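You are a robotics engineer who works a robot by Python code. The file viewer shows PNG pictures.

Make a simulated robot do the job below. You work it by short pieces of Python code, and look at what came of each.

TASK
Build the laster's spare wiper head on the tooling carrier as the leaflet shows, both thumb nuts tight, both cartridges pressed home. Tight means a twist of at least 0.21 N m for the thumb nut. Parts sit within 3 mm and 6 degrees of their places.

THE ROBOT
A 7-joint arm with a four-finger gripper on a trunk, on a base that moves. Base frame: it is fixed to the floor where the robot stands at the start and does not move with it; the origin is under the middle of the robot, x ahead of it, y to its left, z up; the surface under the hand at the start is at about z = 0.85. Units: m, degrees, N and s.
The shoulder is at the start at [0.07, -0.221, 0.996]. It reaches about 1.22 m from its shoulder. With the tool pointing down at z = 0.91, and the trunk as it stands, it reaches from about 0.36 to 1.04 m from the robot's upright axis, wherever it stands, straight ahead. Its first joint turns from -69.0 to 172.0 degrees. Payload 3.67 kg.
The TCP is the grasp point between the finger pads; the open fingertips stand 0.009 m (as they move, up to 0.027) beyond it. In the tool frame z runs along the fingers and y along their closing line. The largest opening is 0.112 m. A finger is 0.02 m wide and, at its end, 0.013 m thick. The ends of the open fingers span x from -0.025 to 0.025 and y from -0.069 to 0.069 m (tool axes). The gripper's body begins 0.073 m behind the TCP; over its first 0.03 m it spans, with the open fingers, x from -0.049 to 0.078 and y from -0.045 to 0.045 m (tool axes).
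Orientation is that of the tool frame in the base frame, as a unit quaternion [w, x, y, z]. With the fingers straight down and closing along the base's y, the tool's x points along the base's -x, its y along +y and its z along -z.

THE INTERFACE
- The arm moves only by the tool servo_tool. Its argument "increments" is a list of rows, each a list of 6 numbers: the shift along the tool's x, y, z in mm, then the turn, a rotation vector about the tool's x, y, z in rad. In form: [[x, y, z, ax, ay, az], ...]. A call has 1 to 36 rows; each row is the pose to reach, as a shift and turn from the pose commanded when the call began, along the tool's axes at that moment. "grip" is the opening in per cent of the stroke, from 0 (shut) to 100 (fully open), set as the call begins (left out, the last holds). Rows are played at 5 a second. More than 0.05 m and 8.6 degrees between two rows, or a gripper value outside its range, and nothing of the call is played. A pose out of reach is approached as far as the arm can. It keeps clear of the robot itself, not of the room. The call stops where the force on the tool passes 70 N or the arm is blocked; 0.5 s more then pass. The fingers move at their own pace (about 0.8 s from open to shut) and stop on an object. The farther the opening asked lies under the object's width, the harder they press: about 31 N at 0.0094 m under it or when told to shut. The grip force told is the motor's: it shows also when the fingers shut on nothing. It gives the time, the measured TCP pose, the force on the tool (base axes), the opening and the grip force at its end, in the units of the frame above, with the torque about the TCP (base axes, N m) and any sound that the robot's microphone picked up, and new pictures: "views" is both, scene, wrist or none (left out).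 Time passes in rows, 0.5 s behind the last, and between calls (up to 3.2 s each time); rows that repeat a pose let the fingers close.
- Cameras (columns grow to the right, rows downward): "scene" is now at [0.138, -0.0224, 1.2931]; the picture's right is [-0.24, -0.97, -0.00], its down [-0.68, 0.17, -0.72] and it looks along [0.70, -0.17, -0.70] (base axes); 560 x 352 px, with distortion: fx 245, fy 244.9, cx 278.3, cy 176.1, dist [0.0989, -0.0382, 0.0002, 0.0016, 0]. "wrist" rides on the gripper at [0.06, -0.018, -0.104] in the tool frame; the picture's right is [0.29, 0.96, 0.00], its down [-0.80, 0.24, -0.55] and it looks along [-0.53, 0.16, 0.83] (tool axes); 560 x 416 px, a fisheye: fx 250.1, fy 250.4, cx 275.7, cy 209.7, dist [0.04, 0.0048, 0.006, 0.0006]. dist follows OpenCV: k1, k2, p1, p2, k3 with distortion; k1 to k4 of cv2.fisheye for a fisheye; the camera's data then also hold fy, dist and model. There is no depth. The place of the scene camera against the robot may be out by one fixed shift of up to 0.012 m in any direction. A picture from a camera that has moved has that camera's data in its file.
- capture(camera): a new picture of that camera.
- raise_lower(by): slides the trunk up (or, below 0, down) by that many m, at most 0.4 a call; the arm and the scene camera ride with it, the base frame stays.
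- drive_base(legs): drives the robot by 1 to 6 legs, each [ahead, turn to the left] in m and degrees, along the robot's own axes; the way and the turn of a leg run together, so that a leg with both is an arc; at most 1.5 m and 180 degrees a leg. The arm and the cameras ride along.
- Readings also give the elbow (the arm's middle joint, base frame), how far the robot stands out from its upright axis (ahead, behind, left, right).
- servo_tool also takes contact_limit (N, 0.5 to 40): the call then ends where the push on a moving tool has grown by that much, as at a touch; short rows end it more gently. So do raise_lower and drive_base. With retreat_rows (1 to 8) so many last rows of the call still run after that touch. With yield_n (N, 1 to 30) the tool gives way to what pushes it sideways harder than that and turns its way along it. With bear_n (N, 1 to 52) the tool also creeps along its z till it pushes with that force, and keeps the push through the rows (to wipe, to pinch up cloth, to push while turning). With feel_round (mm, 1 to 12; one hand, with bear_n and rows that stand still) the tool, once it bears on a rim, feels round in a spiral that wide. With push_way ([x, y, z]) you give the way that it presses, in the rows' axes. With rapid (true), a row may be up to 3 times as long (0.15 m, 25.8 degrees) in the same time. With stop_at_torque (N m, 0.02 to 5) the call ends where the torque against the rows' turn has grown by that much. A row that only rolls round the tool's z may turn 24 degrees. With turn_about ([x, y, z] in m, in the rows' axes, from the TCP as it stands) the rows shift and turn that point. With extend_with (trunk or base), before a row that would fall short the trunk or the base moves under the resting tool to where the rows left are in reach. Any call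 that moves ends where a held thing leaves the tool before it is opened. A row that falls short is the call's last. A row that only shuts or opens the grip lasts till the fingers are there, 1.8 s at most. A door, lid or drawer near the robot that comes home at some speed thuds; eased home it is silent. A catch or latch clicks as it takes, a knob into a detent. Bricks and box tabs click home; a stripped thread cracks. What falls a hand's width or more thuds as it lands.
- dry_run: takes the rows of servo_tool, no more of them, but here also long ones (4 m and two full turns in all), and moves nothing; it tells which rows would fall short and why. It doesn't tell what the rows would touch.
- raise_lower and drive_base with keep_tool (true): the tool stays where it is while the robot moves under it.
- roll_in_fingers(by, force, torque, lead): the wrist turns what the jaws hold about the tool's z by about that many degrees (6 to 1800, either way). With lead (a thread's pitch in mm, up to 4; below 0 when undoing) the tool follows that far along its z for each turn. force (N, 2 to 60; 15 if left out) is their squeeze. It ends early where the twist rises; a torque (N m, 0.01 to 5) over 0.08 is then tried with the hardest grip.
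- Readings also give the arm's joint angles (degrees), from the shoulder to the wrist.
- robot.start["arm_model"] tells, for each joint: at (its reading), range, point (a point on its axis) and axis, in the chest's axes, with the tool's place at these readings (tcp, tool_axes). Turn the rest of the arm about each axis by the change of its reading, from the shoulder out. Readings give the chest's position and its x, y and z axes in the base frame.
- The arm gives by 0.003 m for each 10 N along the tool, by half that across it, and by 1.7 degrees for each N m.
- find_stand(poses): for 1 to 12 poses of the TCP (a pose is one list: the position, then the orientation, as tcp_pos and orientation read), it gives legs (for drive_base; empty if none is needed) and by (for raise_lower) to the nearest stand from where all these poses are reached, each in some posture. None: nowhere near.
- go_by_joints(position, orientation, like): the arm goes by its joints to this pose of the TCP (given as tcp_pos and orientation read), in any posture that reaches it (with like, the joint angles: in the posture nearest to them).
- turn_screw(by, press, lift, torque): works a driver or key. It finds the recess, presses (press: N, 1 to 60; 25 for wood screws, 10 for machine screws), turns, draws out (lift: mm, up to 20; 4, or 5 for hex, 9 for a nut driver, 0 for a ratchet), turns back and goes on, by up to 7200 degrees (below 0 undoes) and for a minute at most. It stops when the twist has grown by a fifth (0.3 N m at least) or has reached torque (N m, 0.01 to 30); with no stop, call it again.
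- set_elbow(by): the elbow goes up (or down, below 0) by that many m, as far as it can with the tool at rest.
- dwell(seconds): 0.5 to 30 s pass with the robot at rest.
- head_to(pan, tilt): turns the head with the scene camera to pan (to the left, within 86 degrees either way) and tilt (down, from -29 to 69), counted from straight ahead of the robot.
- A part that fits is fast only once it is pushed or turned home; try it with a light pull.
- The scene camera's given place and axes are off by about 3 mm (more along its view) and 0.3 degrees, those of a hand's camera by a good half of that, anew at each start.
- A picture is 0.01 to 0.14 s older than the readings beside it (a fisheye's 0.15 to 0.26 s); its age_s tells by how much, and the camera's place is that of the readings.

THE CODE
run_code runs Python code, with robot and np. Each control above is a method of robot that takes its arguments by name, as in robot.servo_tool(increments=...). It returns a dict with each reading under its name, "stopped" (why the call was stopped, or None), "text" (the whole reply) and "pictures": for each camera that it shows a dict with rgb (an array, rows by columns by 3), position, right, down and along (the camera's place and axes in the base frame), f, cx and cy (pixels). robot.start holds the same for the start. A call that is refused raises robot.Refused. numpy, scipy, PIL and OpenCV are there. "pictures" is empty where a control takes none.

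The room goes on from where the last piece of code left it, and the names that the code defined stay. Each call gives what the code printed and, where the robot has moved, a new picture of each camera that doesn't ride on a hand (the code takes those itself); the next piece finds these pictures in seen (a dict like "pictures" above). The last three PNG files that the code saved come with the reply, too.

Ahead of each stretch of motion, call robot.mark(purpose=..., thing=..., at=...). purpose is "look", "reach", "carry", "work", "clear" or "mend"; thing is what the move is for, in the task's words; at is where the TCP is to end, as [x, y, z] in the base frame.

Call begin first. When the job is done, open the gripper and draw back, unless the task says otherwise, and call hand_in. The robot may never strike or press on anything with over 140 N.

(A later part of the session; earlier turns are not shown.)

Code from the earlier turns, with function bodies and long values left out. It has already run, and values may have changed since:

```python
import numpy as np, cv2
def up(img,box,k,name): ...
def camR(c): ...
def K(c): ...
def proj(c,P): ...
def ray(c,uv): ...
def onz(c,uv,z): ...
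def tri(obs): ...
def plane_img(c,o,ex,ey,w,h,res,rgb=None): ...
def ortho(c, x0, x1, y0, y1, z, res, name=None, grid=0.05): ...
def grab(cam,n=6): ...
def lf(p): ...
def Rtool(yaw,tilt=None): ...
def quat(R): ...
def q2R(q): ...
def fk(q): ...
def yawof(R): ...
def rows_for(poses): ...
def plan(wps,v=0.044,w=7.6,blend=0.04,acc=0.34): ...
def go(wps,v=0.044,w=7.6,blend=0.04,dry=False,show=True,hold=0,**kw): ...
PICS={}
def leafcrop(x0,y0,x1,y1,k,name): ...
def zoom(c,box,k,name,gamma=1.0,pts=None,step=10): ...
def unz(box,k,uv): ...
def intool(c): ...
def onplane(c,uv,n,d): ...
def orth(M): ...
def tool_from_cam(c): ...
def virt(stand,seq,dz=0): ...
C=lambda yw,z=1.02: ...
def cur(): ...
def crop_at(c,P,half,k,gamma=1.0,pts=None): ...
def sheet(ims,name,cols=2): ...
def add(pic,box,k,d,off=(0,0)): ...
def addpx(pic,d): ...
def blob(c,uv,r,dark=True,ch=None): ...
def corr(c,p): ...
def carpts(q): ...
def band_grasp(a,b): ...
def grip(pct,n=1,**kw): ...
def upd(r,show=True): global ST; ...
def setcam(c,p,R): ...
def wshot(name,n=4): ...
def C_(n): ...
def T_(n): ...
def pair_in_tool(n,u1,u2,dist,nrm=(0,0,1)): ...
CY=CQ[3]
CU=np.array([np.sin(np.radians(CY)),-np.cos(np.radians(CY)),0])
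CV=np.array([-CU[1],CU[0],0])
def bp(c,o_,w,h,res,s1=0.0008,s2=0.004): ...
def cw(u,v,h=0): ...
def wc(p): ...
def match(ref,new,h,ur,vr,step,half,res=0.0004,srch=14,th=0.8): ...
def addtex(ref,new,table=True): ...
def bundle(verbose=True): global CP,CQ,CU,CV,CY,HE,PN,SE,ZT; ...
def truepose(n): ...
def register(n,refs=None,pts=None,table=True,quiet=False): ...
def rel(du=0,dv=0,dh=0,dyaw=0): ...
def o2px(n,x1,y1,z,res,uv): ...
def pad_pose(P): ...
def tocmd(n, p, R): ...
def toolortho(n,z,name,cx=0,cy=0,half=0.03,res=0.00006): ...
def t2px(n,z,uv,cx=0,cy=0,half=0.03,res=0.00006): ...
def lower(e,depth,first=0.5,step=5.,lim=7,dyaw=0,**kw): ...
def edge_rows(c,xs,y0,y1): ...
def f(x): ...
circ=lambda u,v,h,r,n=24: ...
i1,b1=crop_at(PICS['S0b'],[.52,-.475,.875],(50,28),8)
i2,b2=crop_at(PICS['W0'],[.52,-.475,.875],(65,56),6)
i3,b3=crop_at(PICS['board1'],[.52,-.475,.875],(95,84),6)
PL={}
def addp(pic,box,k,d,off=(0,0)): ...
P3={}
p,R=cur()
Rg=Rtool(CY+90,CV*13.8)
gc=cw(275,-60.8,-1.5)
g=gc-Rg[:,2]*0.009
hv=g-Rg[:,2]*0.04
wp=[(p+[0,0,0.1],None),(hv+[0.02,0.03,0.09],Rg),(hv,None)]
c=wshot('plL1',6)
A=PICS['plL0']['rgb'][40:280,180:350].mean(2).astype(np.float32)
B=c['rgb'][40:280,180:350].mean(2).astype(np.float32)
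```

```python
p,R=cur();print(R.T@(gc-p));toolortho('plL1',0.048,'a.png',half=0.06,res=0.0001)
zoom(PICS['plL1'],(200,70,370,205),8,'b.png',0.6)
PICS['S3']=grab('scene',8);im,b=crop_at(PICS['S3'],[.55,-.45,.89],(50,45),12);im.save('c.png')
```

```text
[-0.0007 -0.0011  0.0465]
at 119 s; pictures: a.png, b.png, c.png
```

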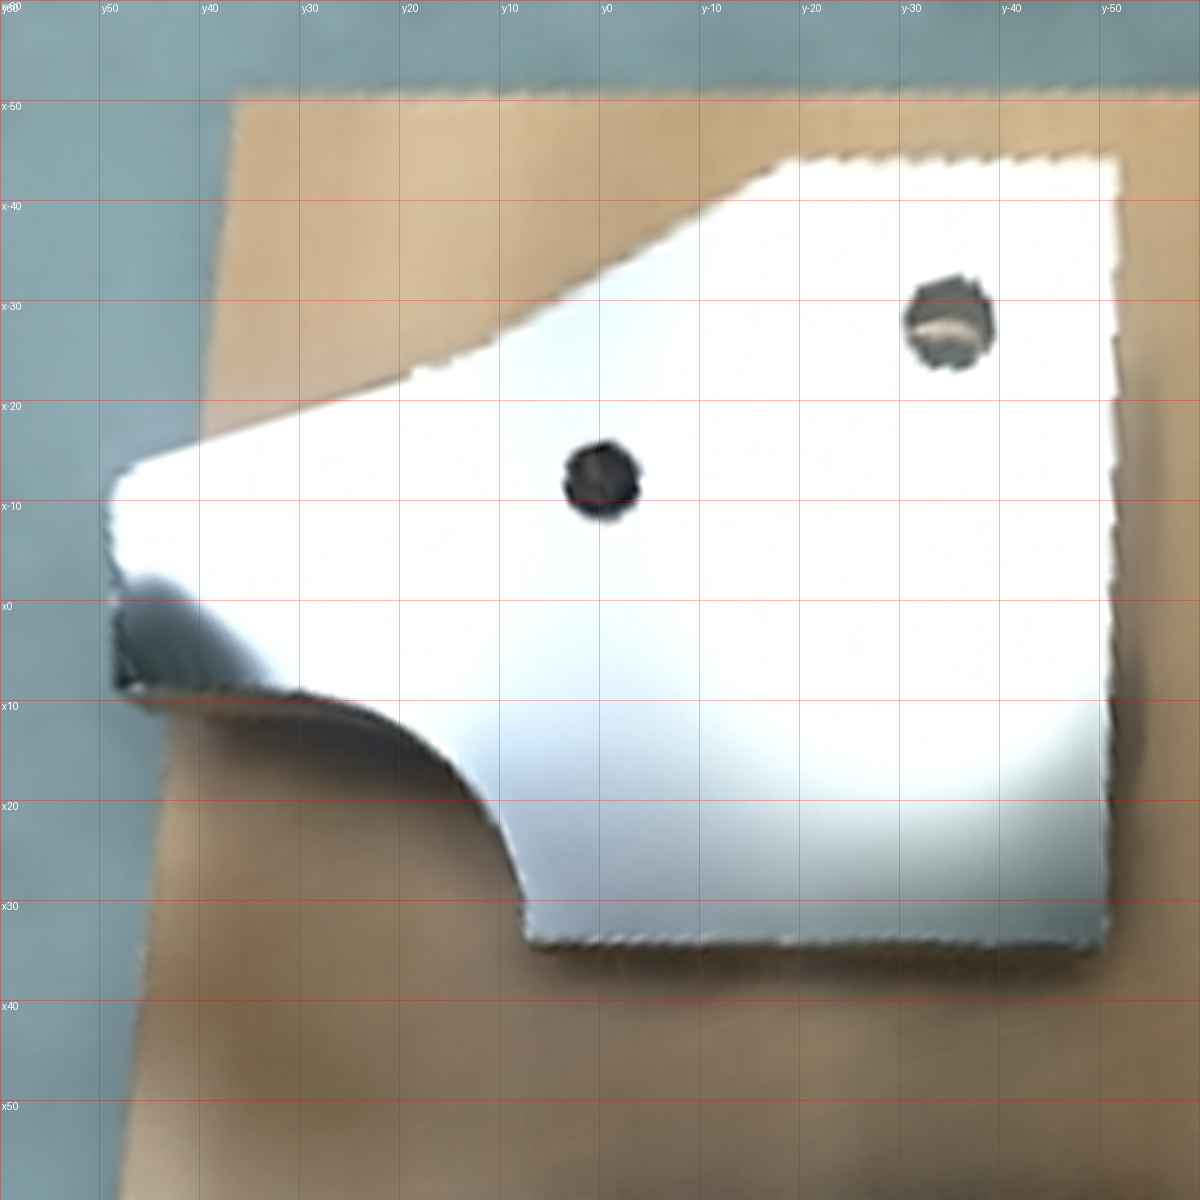

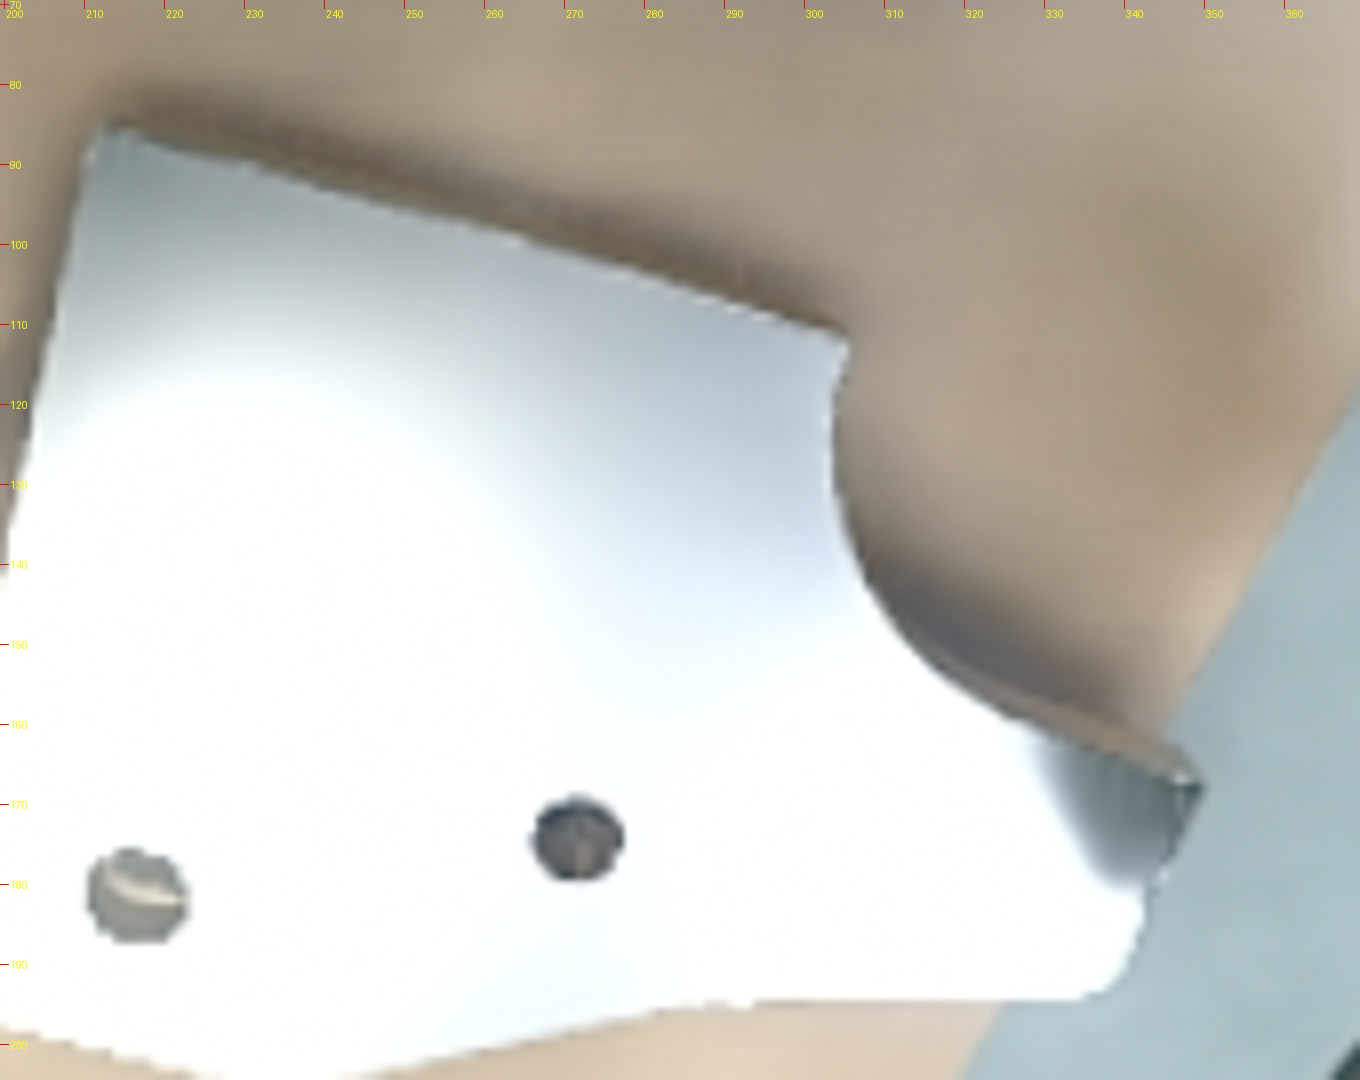

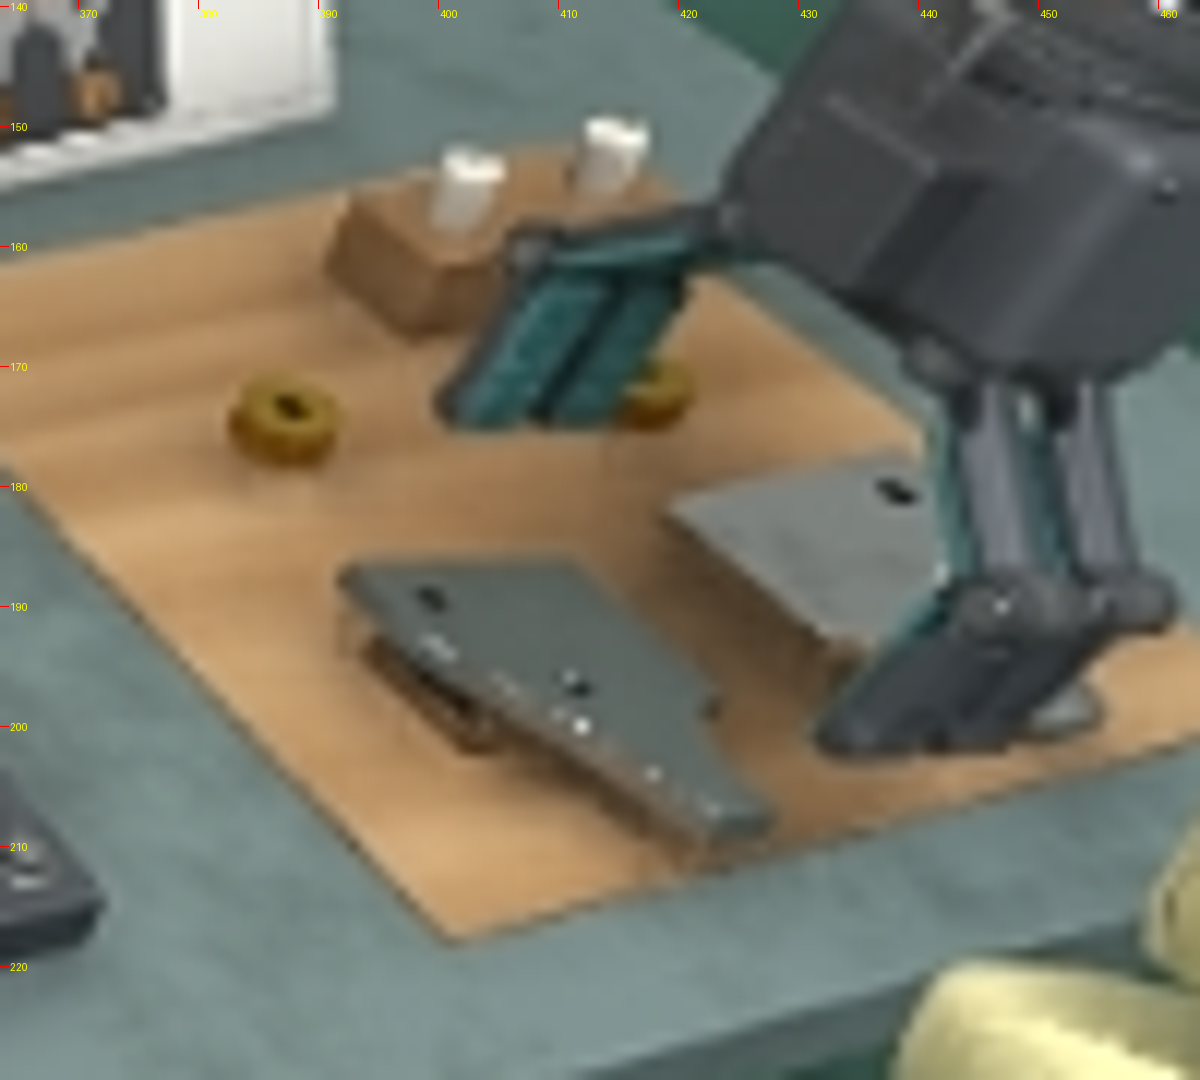

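```python
p,R=cur()
r=go([(p+R@[-0.0005,-0.0009,0.015],R),(p+R@[-0.0005,-0.0009,0.0386],R)],v=0.005,blend=0.005,contact_limit=6)
c=wshot('plL2',4);toolortho('plL2',0.0075,'a.png',half=0.06,res=0.0001)
```

```text
time: 121.2 | ft_force: [0.5, -0.1, -0.7] | torque: [-0.01, -0.02, 0.0] | grip_width: 0.112 | grip_force: 0.1 | joint angles: [160.3, 33.2, -60.3, 114.8, 18.2, -38.9, -153.5] | P [ 0.5311 -0.4246  0.8773] yaw 73.78 zaxis [ 0.0678  0.2292 -0.971 ]
at 121 s; pictures: scene, a.png
```

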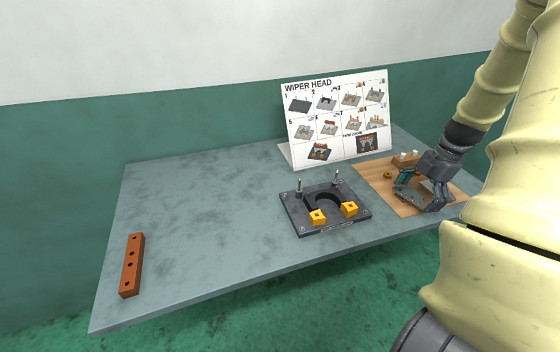

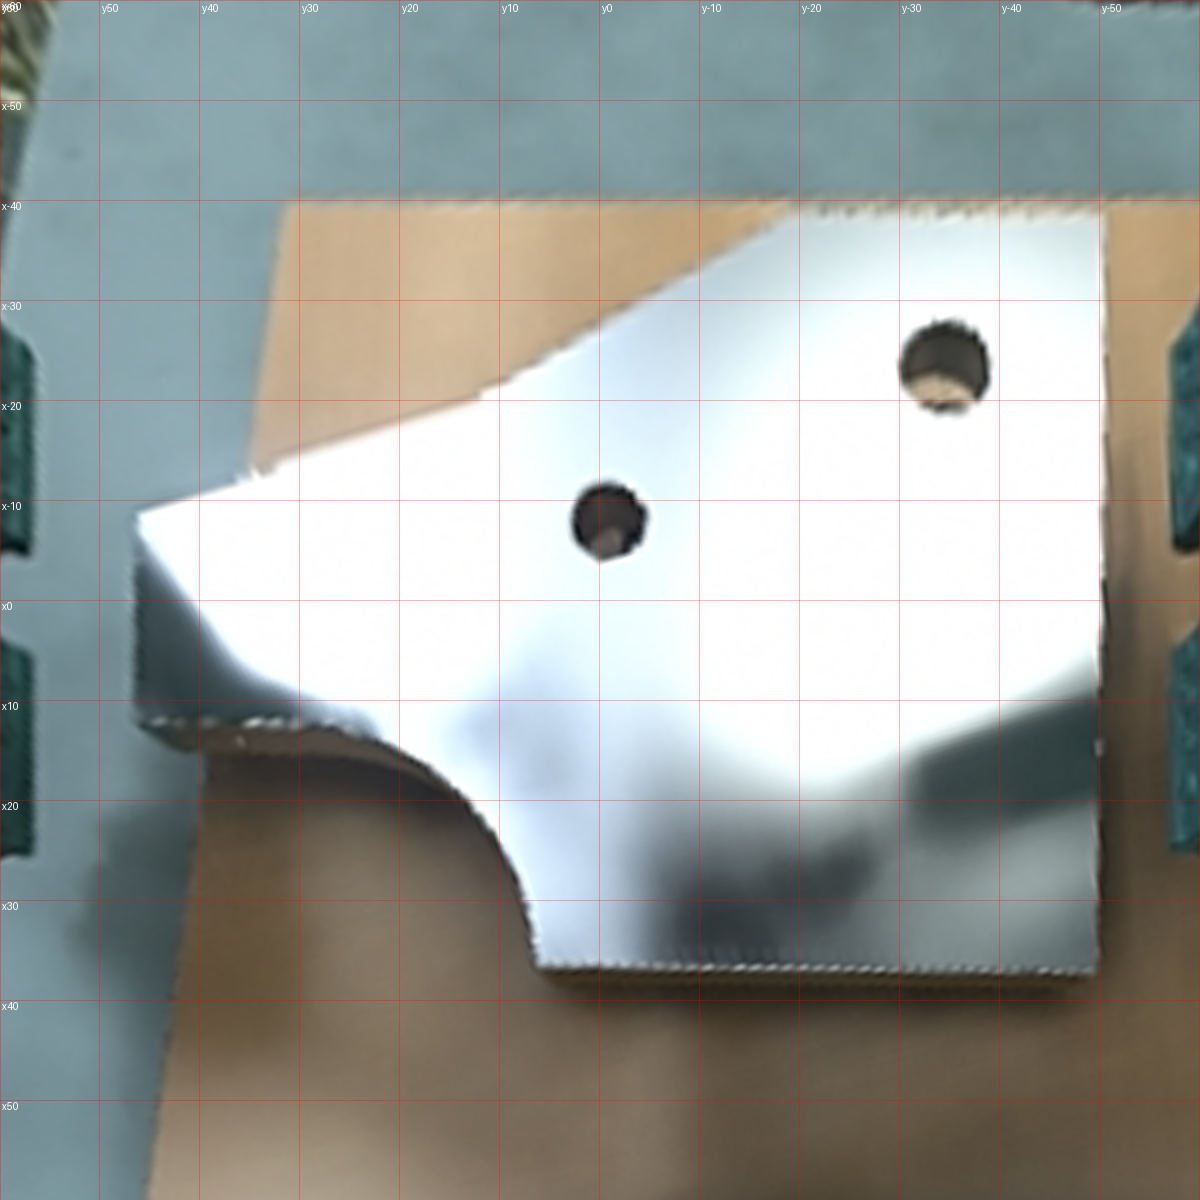

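```python
def holes_tool(n,z,guess,r=(13,11)):
    t=T_(n);cts=[]
    for gq,rr in zip(guess,r):
        u=proj(t,[gq[0]/1000,gq[1]/1000,z])[0];cts.append(blob(PICS[n],u,rr)[1])
    return cts
c=wshot('plL3',4)
A=PICS['plL2']['rgb'][40:280,180:350].mean(2).astype(np.float32);B=c['rgb'][40:280,180:350].mean(2).astype(np.float32)
print(cv2.findTransformECC(A,B,np.eye(2,3,dtype=np.float32),cv2.MOTION_AFFINE),c['age_s'],PICS['plL2']['age_s'])
toolortho('plL3',0.0075,'a.png',half=0.06,res=0.0001)
```

```text
(0.9999878281503588, array([[ 1.    ,  0.    , -0.0031],
       [ 0.    ,  1.0001, -0.0126]], dtype=float32)) 0.207 0.207
at 121 s; pictures: a.png
```

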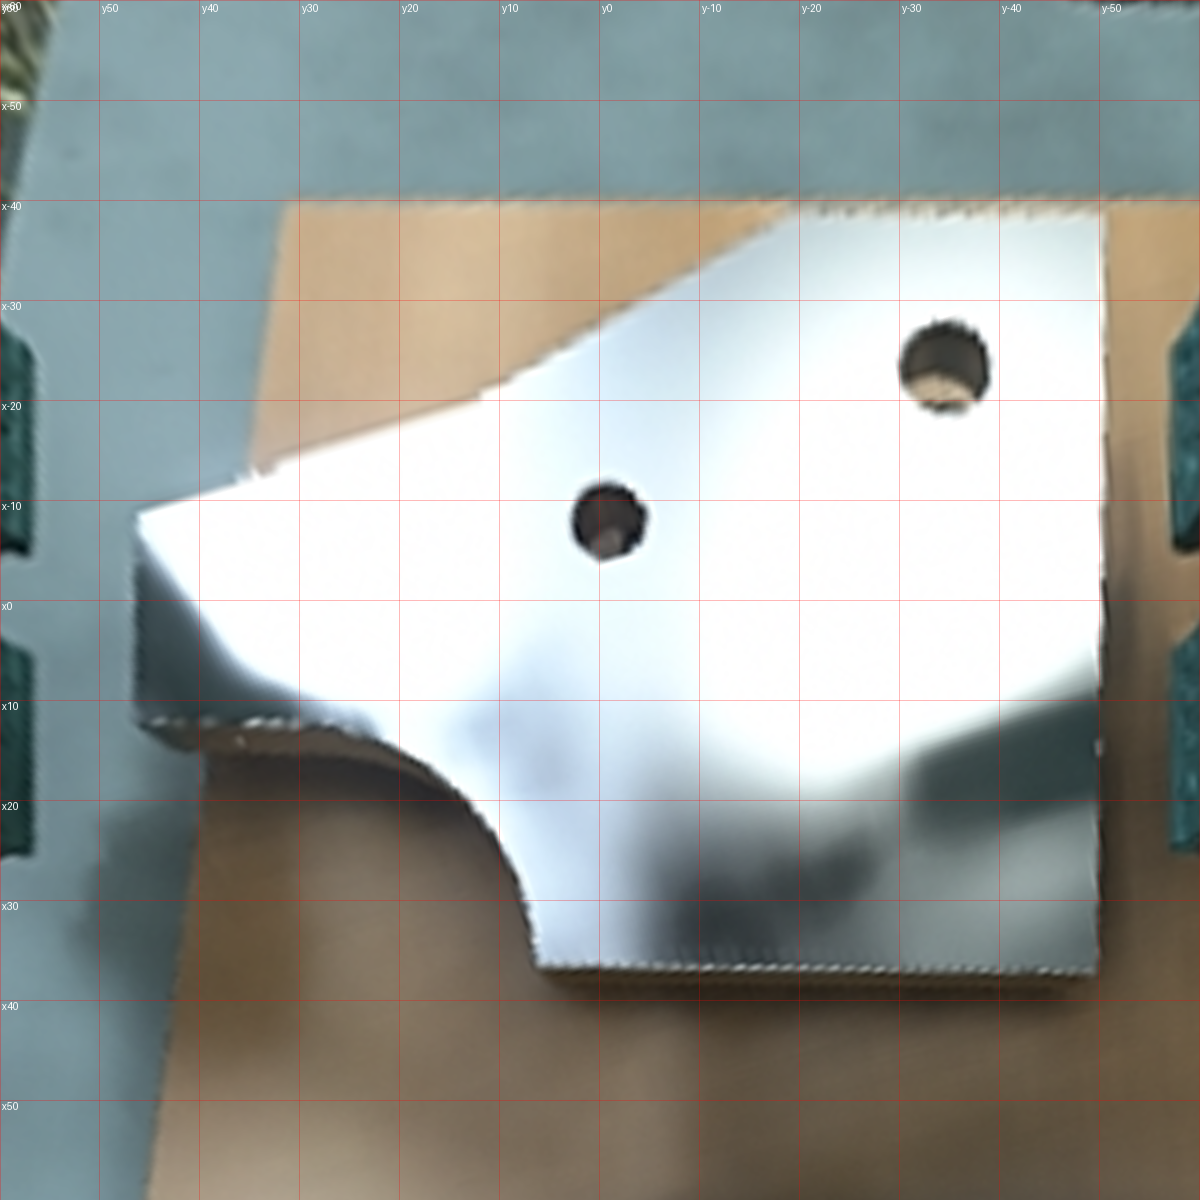

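```python
upd(robot.dwell(seconds=0.5))
c=wshot('plL3',4)
B=c['rgb'][40:280,180:350].mean(2).astype(np.float32)
print(cv2.findTransformECC(A,B,np.eye(2,3,dtype=np.float32),cv2.MOTION_AFFINE))
toolortho('plL3',0.0075,'a.png',half=0.06,res=0.0001)
```

```text
time: 121.7 | ft_force: [-0.2, -0.7, -0.1] | mean force: [0.28, 0.36, 0.63] | torque: [0.02, 0.02, -0.01] | grip_width: 0.112 | grip_force: 0.1 | joint angles: [160.3, 33.2, -60.3, 114.8, 18.2, -38.9, -153.5] | P [ 0.531  -0.4246  0.8774] yaw 73.78 zaxis [ 0.0679  0.2292 -0.971 ]
(0.9977981188444401, array([[1.0074, 0.0003, 0.371 ],
       [0.0036, 1.0057, 0.3469]], dtype=float32))
at 122 s; pictures: scene, a.png
```

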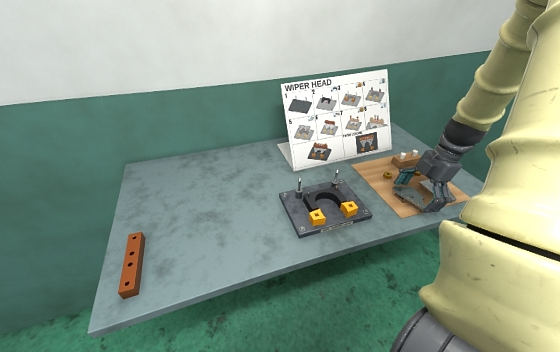

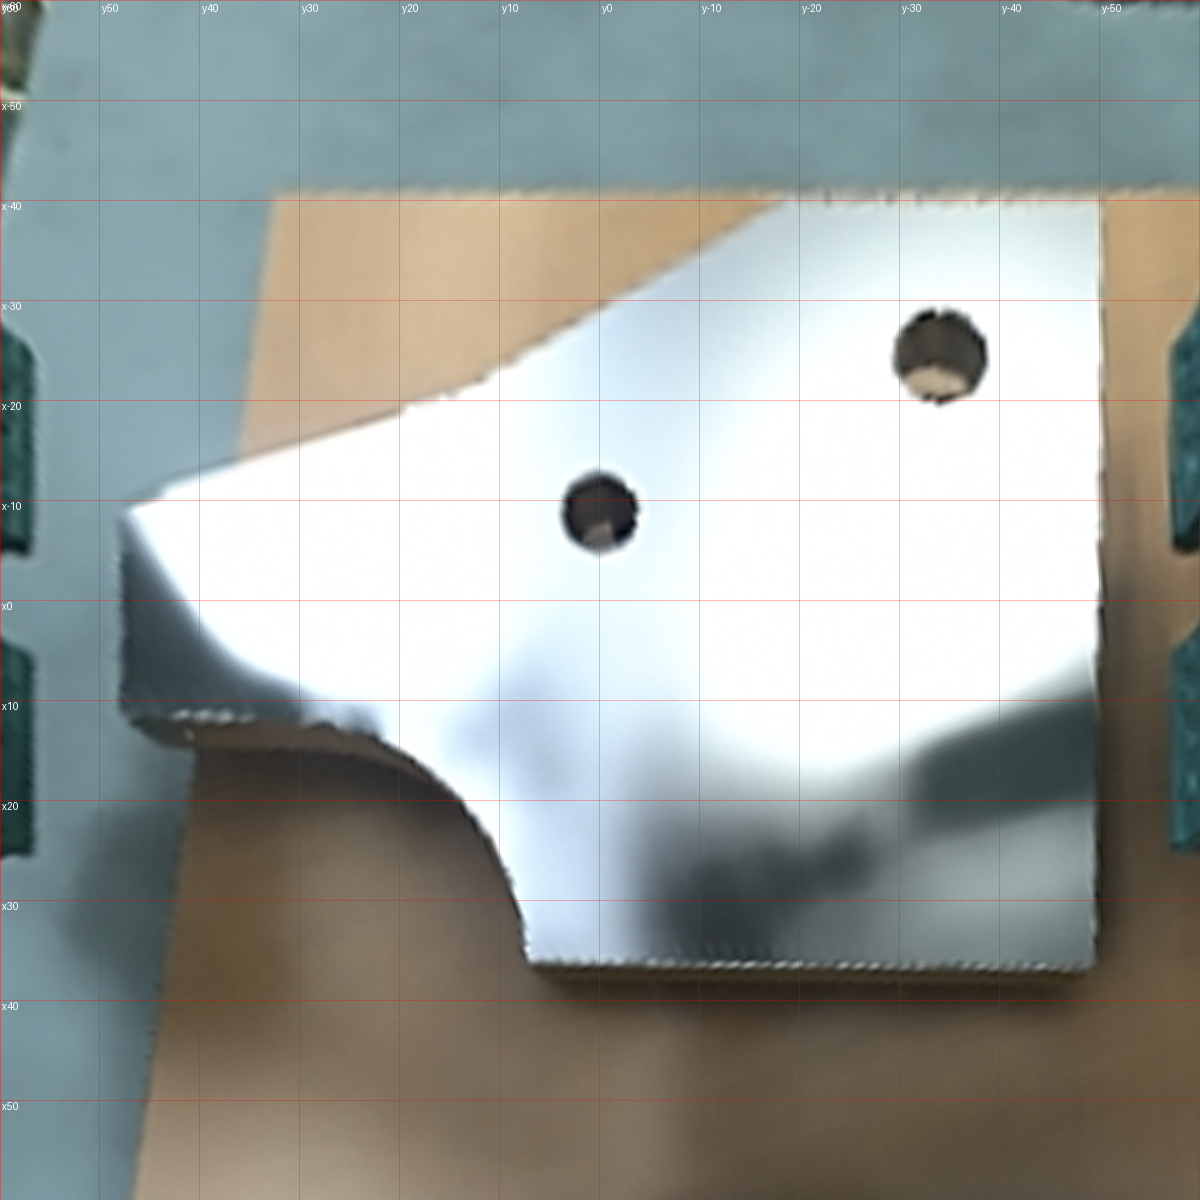

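```python
grip(0)
c=wshot('plL4',4);toolortho('plL4',0.0085,'a.png',half=0.06,res=0.0001);zoom(c,(100,20,460,310),3,'b.png',0.8)
```

```text
time: 122.7 | ft_force: [-0.4, 0.0, 1.3] | mean force: [0.03, 0.11, 0.88] | torque: [0.06, 0.03, -0.01] | grip_width: 0.0978 | grip_force: 31.1 | joint angles: [160.3, 33.3, -60.3, 114.7, 18.1, -39.2, -153.4] | P [ 0.5308 -0.4243  0.878 ] yaw 73.83 zaxis [ 0.0675  0.23   -0.9708]
at 123 s; pictures: scene, a.png, b.png
```

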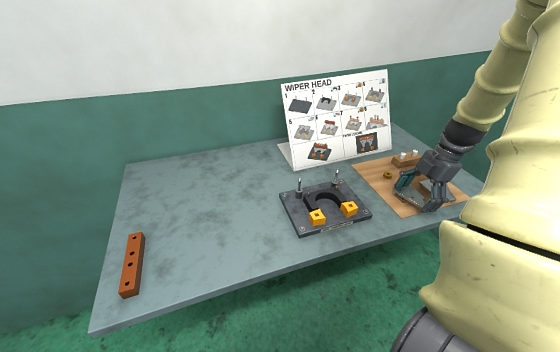

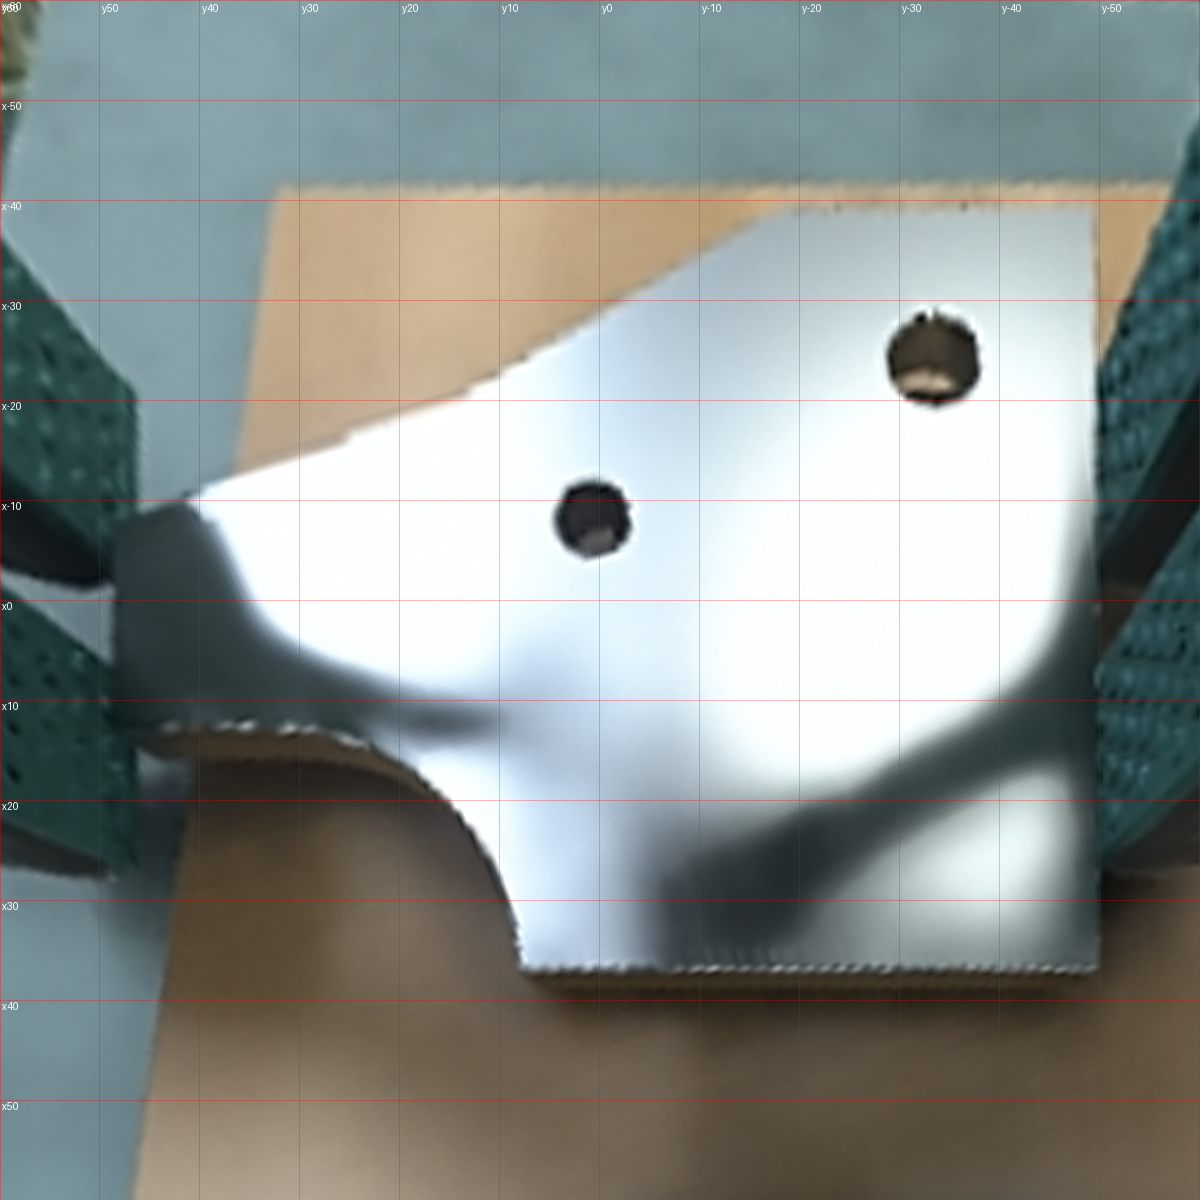

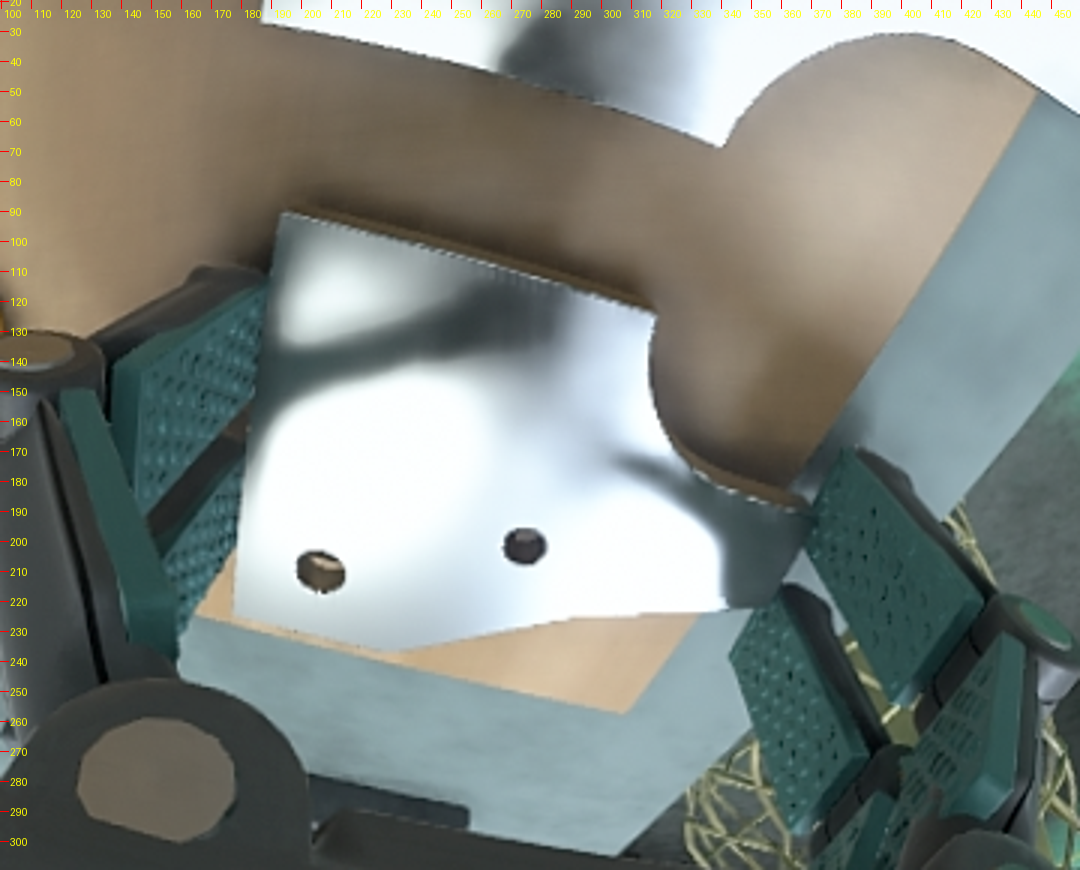

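```python
robot.mark(purpose='carry',thing='left wiper plate',at=list(cw(-37,17,45)))
p,R=cur()
go([(p+[0,0,0.02],None)],v=0.015,hold=1)
c=wshot('plL5',4);toolortho('plL5',0.0085,'a.png',half=0.06,res=0.0001)
```

```text
time: 124.0 | ft_force: [0.0, 0.7, -3.2] | torque: [-0.01, 0.04, -0.01] | grip_width: 0.0978 | grip_force: 30.8 | joint angles: [160.8, 31.4, -61.1, 114.8, 18.6, -41.0, -153.6] | P [ 0.5304 -0.4253  0.8971] yaw 73.76 zaxis [ 0.0671  0.23   -0.9709]
at 124 s; pictures: scene, a.png
```

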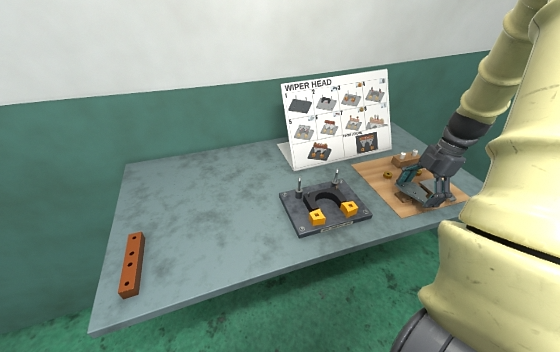

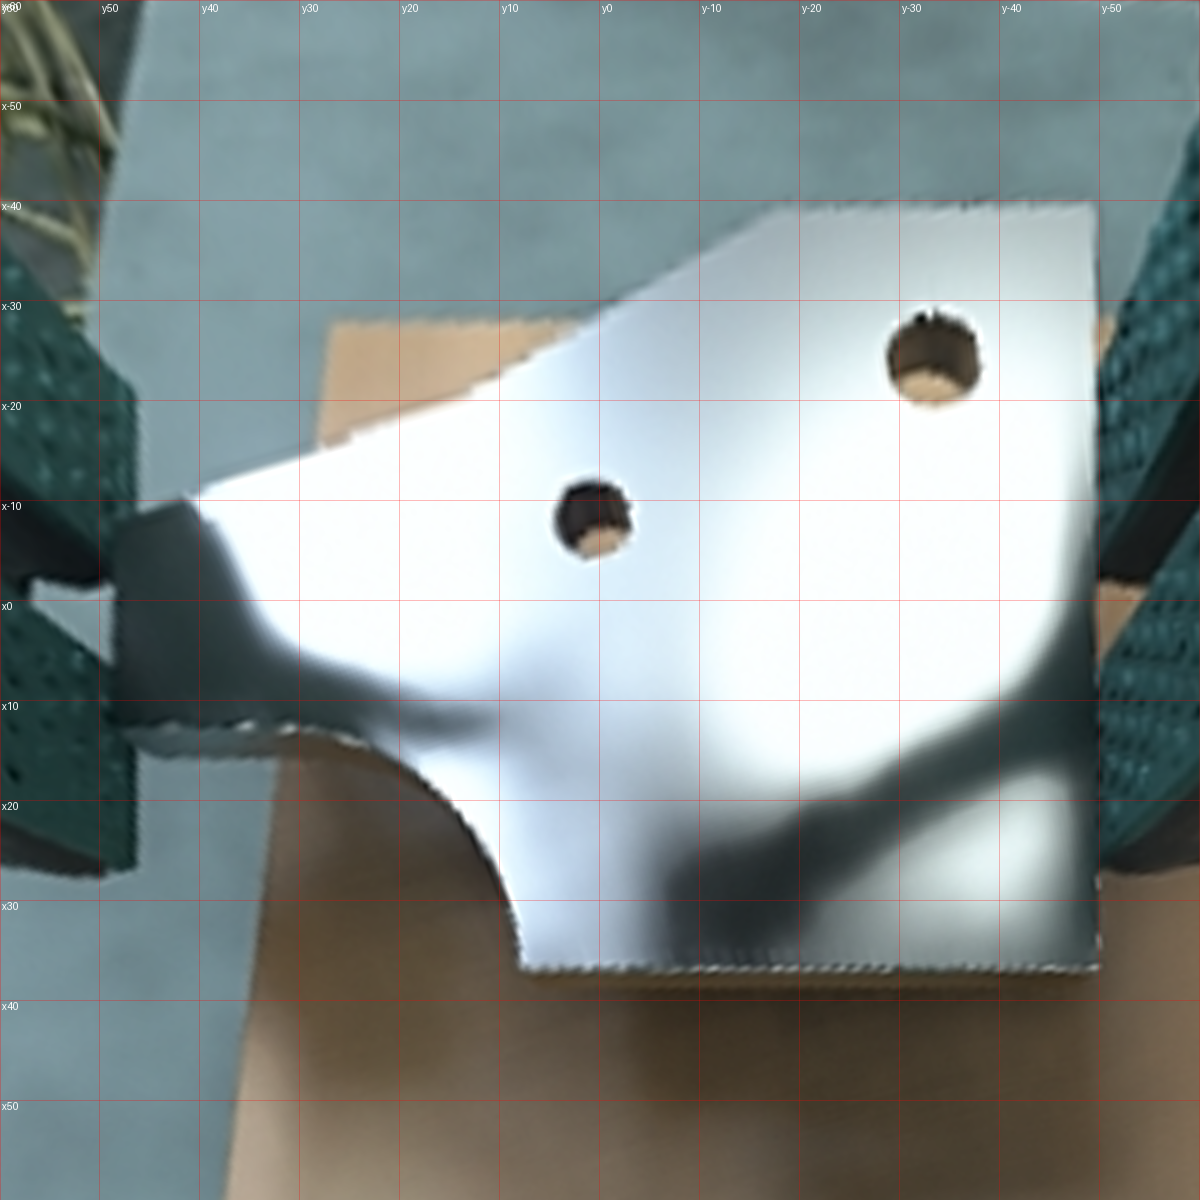

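```python
hole=np.array([-0.02415,-0.03345,0.0167]);hole2=np.array([-0.0082,0.0007,0.0167])
R=Rtool(CY+90);tg=CP['studL']+[0,0,0.006]-R@hole;p,_=cur()
go([([p[0]+0.02,p[1]+0.03,0.995],R),([tg[0],tg[1],0.995],R),(tg,R)],v=0.028,w=5,blend=0.03,hold=1)
REFS=['car2','car1','spA4']
c=wshot('plL6',6);p,R=register('plL6');e=wc(CP['studL'])-wc(p+R@hole);print(e,wc(CP['dowL'])-wc(p+R@hole2))
zoom(c,(100,0,460,310),4,'a.png',0.8,pts=proj(C_('plL6'),list(CP.values())));toolortho('plL6',0.0085,'b.png',half=0.06,res=0.0001)
```

```text
time: 127.9 | ft_force: [0.5, -0.3, -3.8] | torque: [0.03, 0.01, -0.02] | grip_width: 0.0978 | grip_force: 31.3 | joint angles: [153.8, -5.2, -34.3, 130.0, 33.6, -35.1, -131.1] | P [ 0.6912 -0.1404  0.9734] yaw 74.11 zaxis [ 0.0013  0.0023 -1.    ]
reg plL6 310 rms 0.18 true-read [-1.04 -0.66 -0.92] tcp uvh [-39.64  15.06 101.65] yaw 74.17 z [-0.0022  0.004  -1.    ]
[ 1.7075  1.4859 -5.2022] [  1.8051   1.5417 -43.9812]
at 128 s; pictures: scene, a.png, b.png
```

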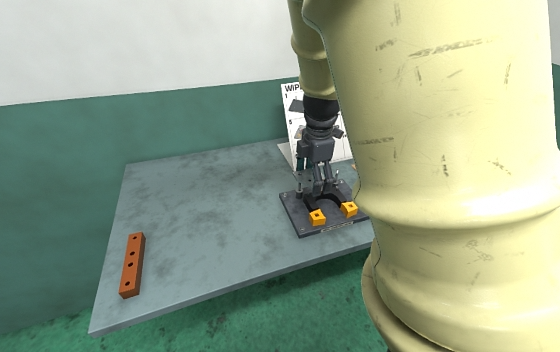

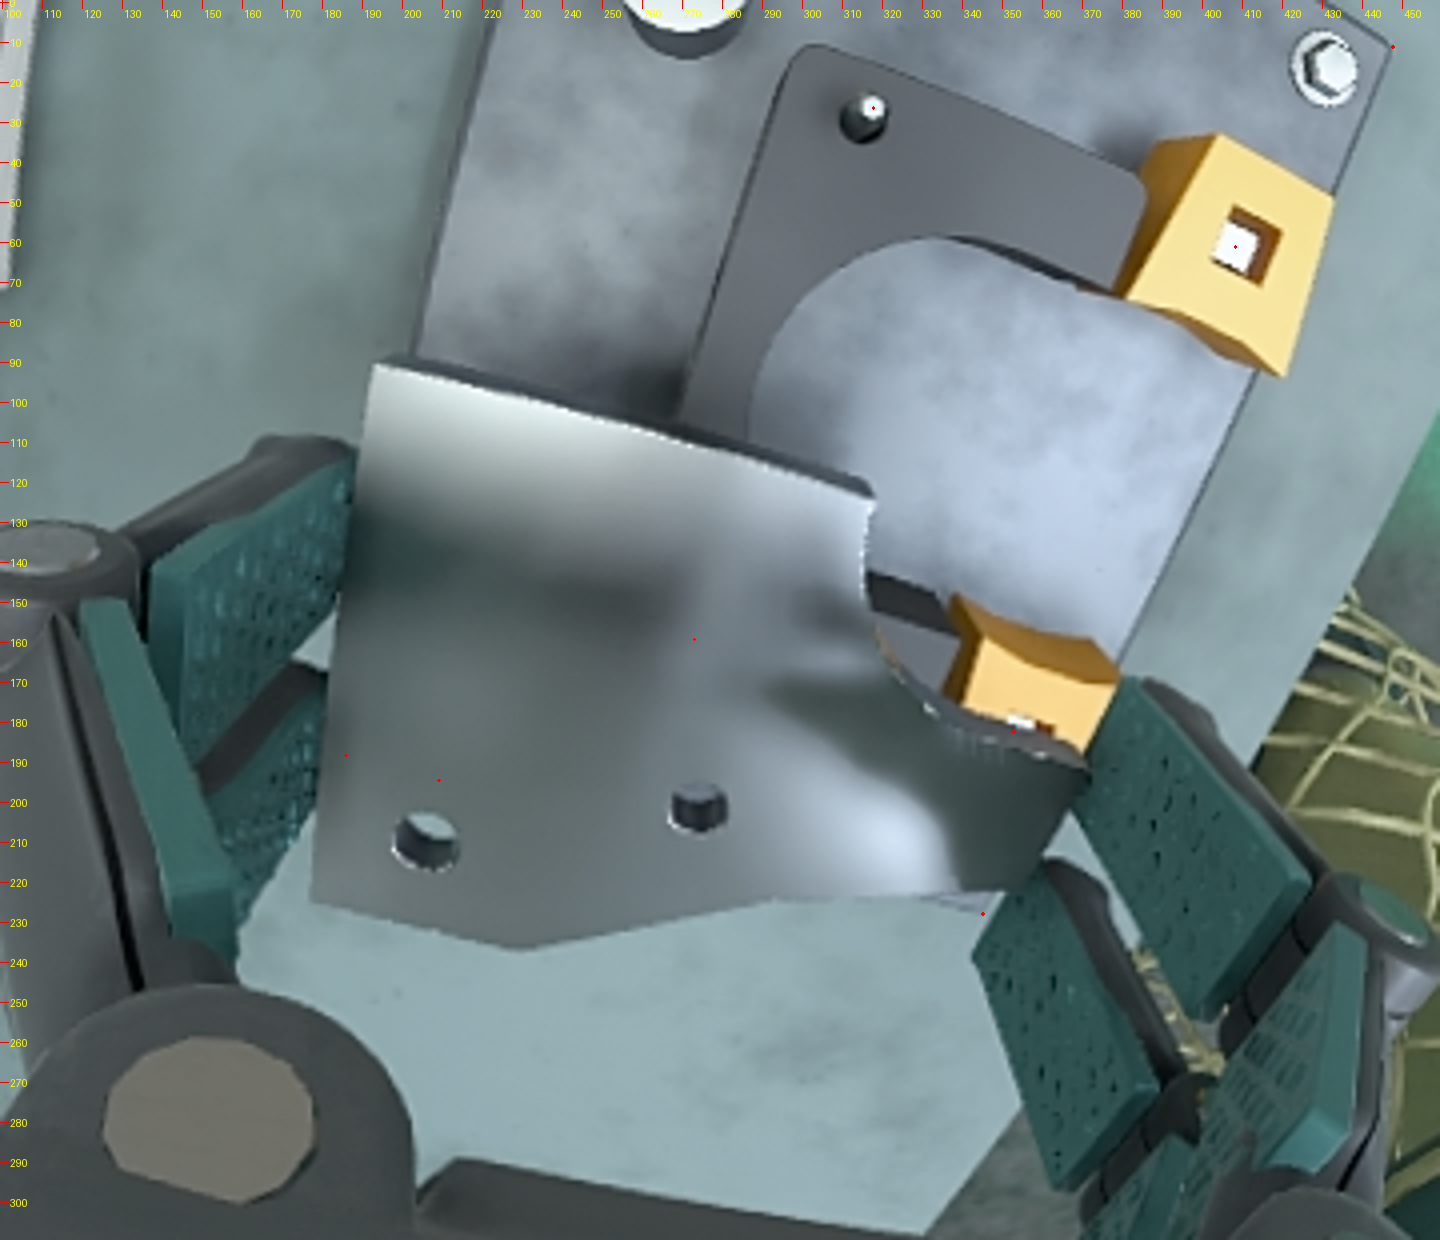

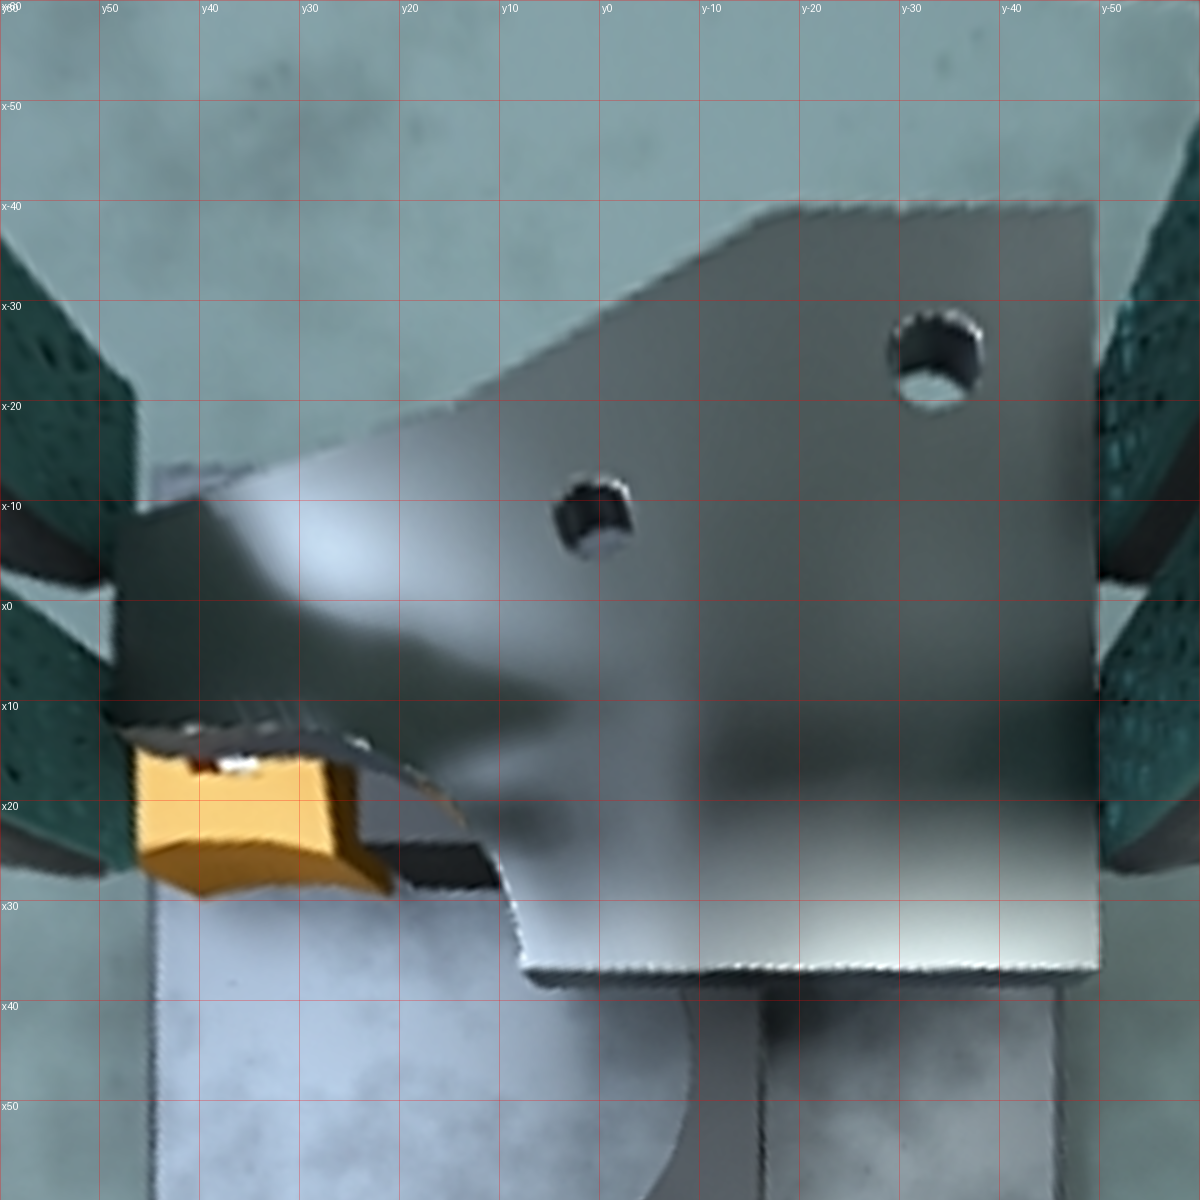

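```python
hole=np.array([-0.0243,-0.0336,0.0167]);e=wc(CP['studL'])-wc(p+R@hole)
def lower(e,depth,first=0.5,step=5.,lim=7,dyaw=0,**kw):
    hs=[-first]+list(-np.linspace(first,depth,int(np.ceil((depth-first)/step))+1)[1:]); hs.insert(1,hs[0]-min(1.5,(depth-first)/2)); hs.append(hs[-1])
    return upd(robot.servo_tool(increments=rows_for([rel(e[0],e[1],h,dyaw) for h in hs]),contact_limit=lim,**kw))
go([rel(e[0],e[1],e[2]+2)],v=0.008,hold=1)
wshot('plL7',6);p,R=register('plL7',refs=['plL6']);e=wc(CP['studL'])-wc(p+R@hole);print(e)
if np.abs(e[:2]).max()<1.0:
    r=lower(e*0.7,-e[2]+CQ[8]-28+1.0,first=0.3,step=4,lim=5)
    wshot('plL8',4);p,R=register('plL8',refs=['plL6','car2']);print(wc(p+R@hole),wc(p+R@hole2))
    zoom(PICS['plL8'],(100,0,460,310),3,'a.png',0.8)
```

```text
time: 128.9 | ft_force: [0.3, -0.4, -3.2] | torque: [0.02, 0.07, -0.02] | grip_width: 0.0978 | grip_force: 30.7 | joint angles: [153.5, -4.7, -34.3, 130.0, 33.5, -34.7, -131.2] | P [ 0.6913 -0.1432  0.9698] yaw 74.10 zaxis [-0.0002  0.0017 -1.    ]
reg plL7 187 rms 0.15 true-read [-0.58  0.39  0.54] tcp uvh [-38.11  16.1   99.52] yaw 74.19 z [-0.0014  0.0028 -1.    ]
[ 0.3175  0.2941 -3.0849]
time: 132.9 | ft_force: [0.4, 0.2, -2.2] | torque: [0.06, -0.03, -0.01] | grip_width: 0.0978 | grip_force: 30.9 | joint angles: [149.7, 0.0, -31.4, 130.5, 35.4, -27.4, -132.7] | stopped in row 17: the force on the tool changed by as much as was asked; the commanded pose now lies on the row's line, as far along as the tool got | P [ 0.6913 -0.1441  0.9157] yaw 74.04 zaxis [ 0.0012  0.0026 -1.    ]
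reg plL8 157 rms 0.19 true-read [-0.26  0.73 -0.36] tcp uvh [-37.69  16.5   44.58] yaw 74.18 z [ 0.001   0.0038 -1.    ]
[-62.077   50.0877  27.9758] [-45.9553  15.7979  27.9161]
at 133 s; pictures: scene, a.png
```

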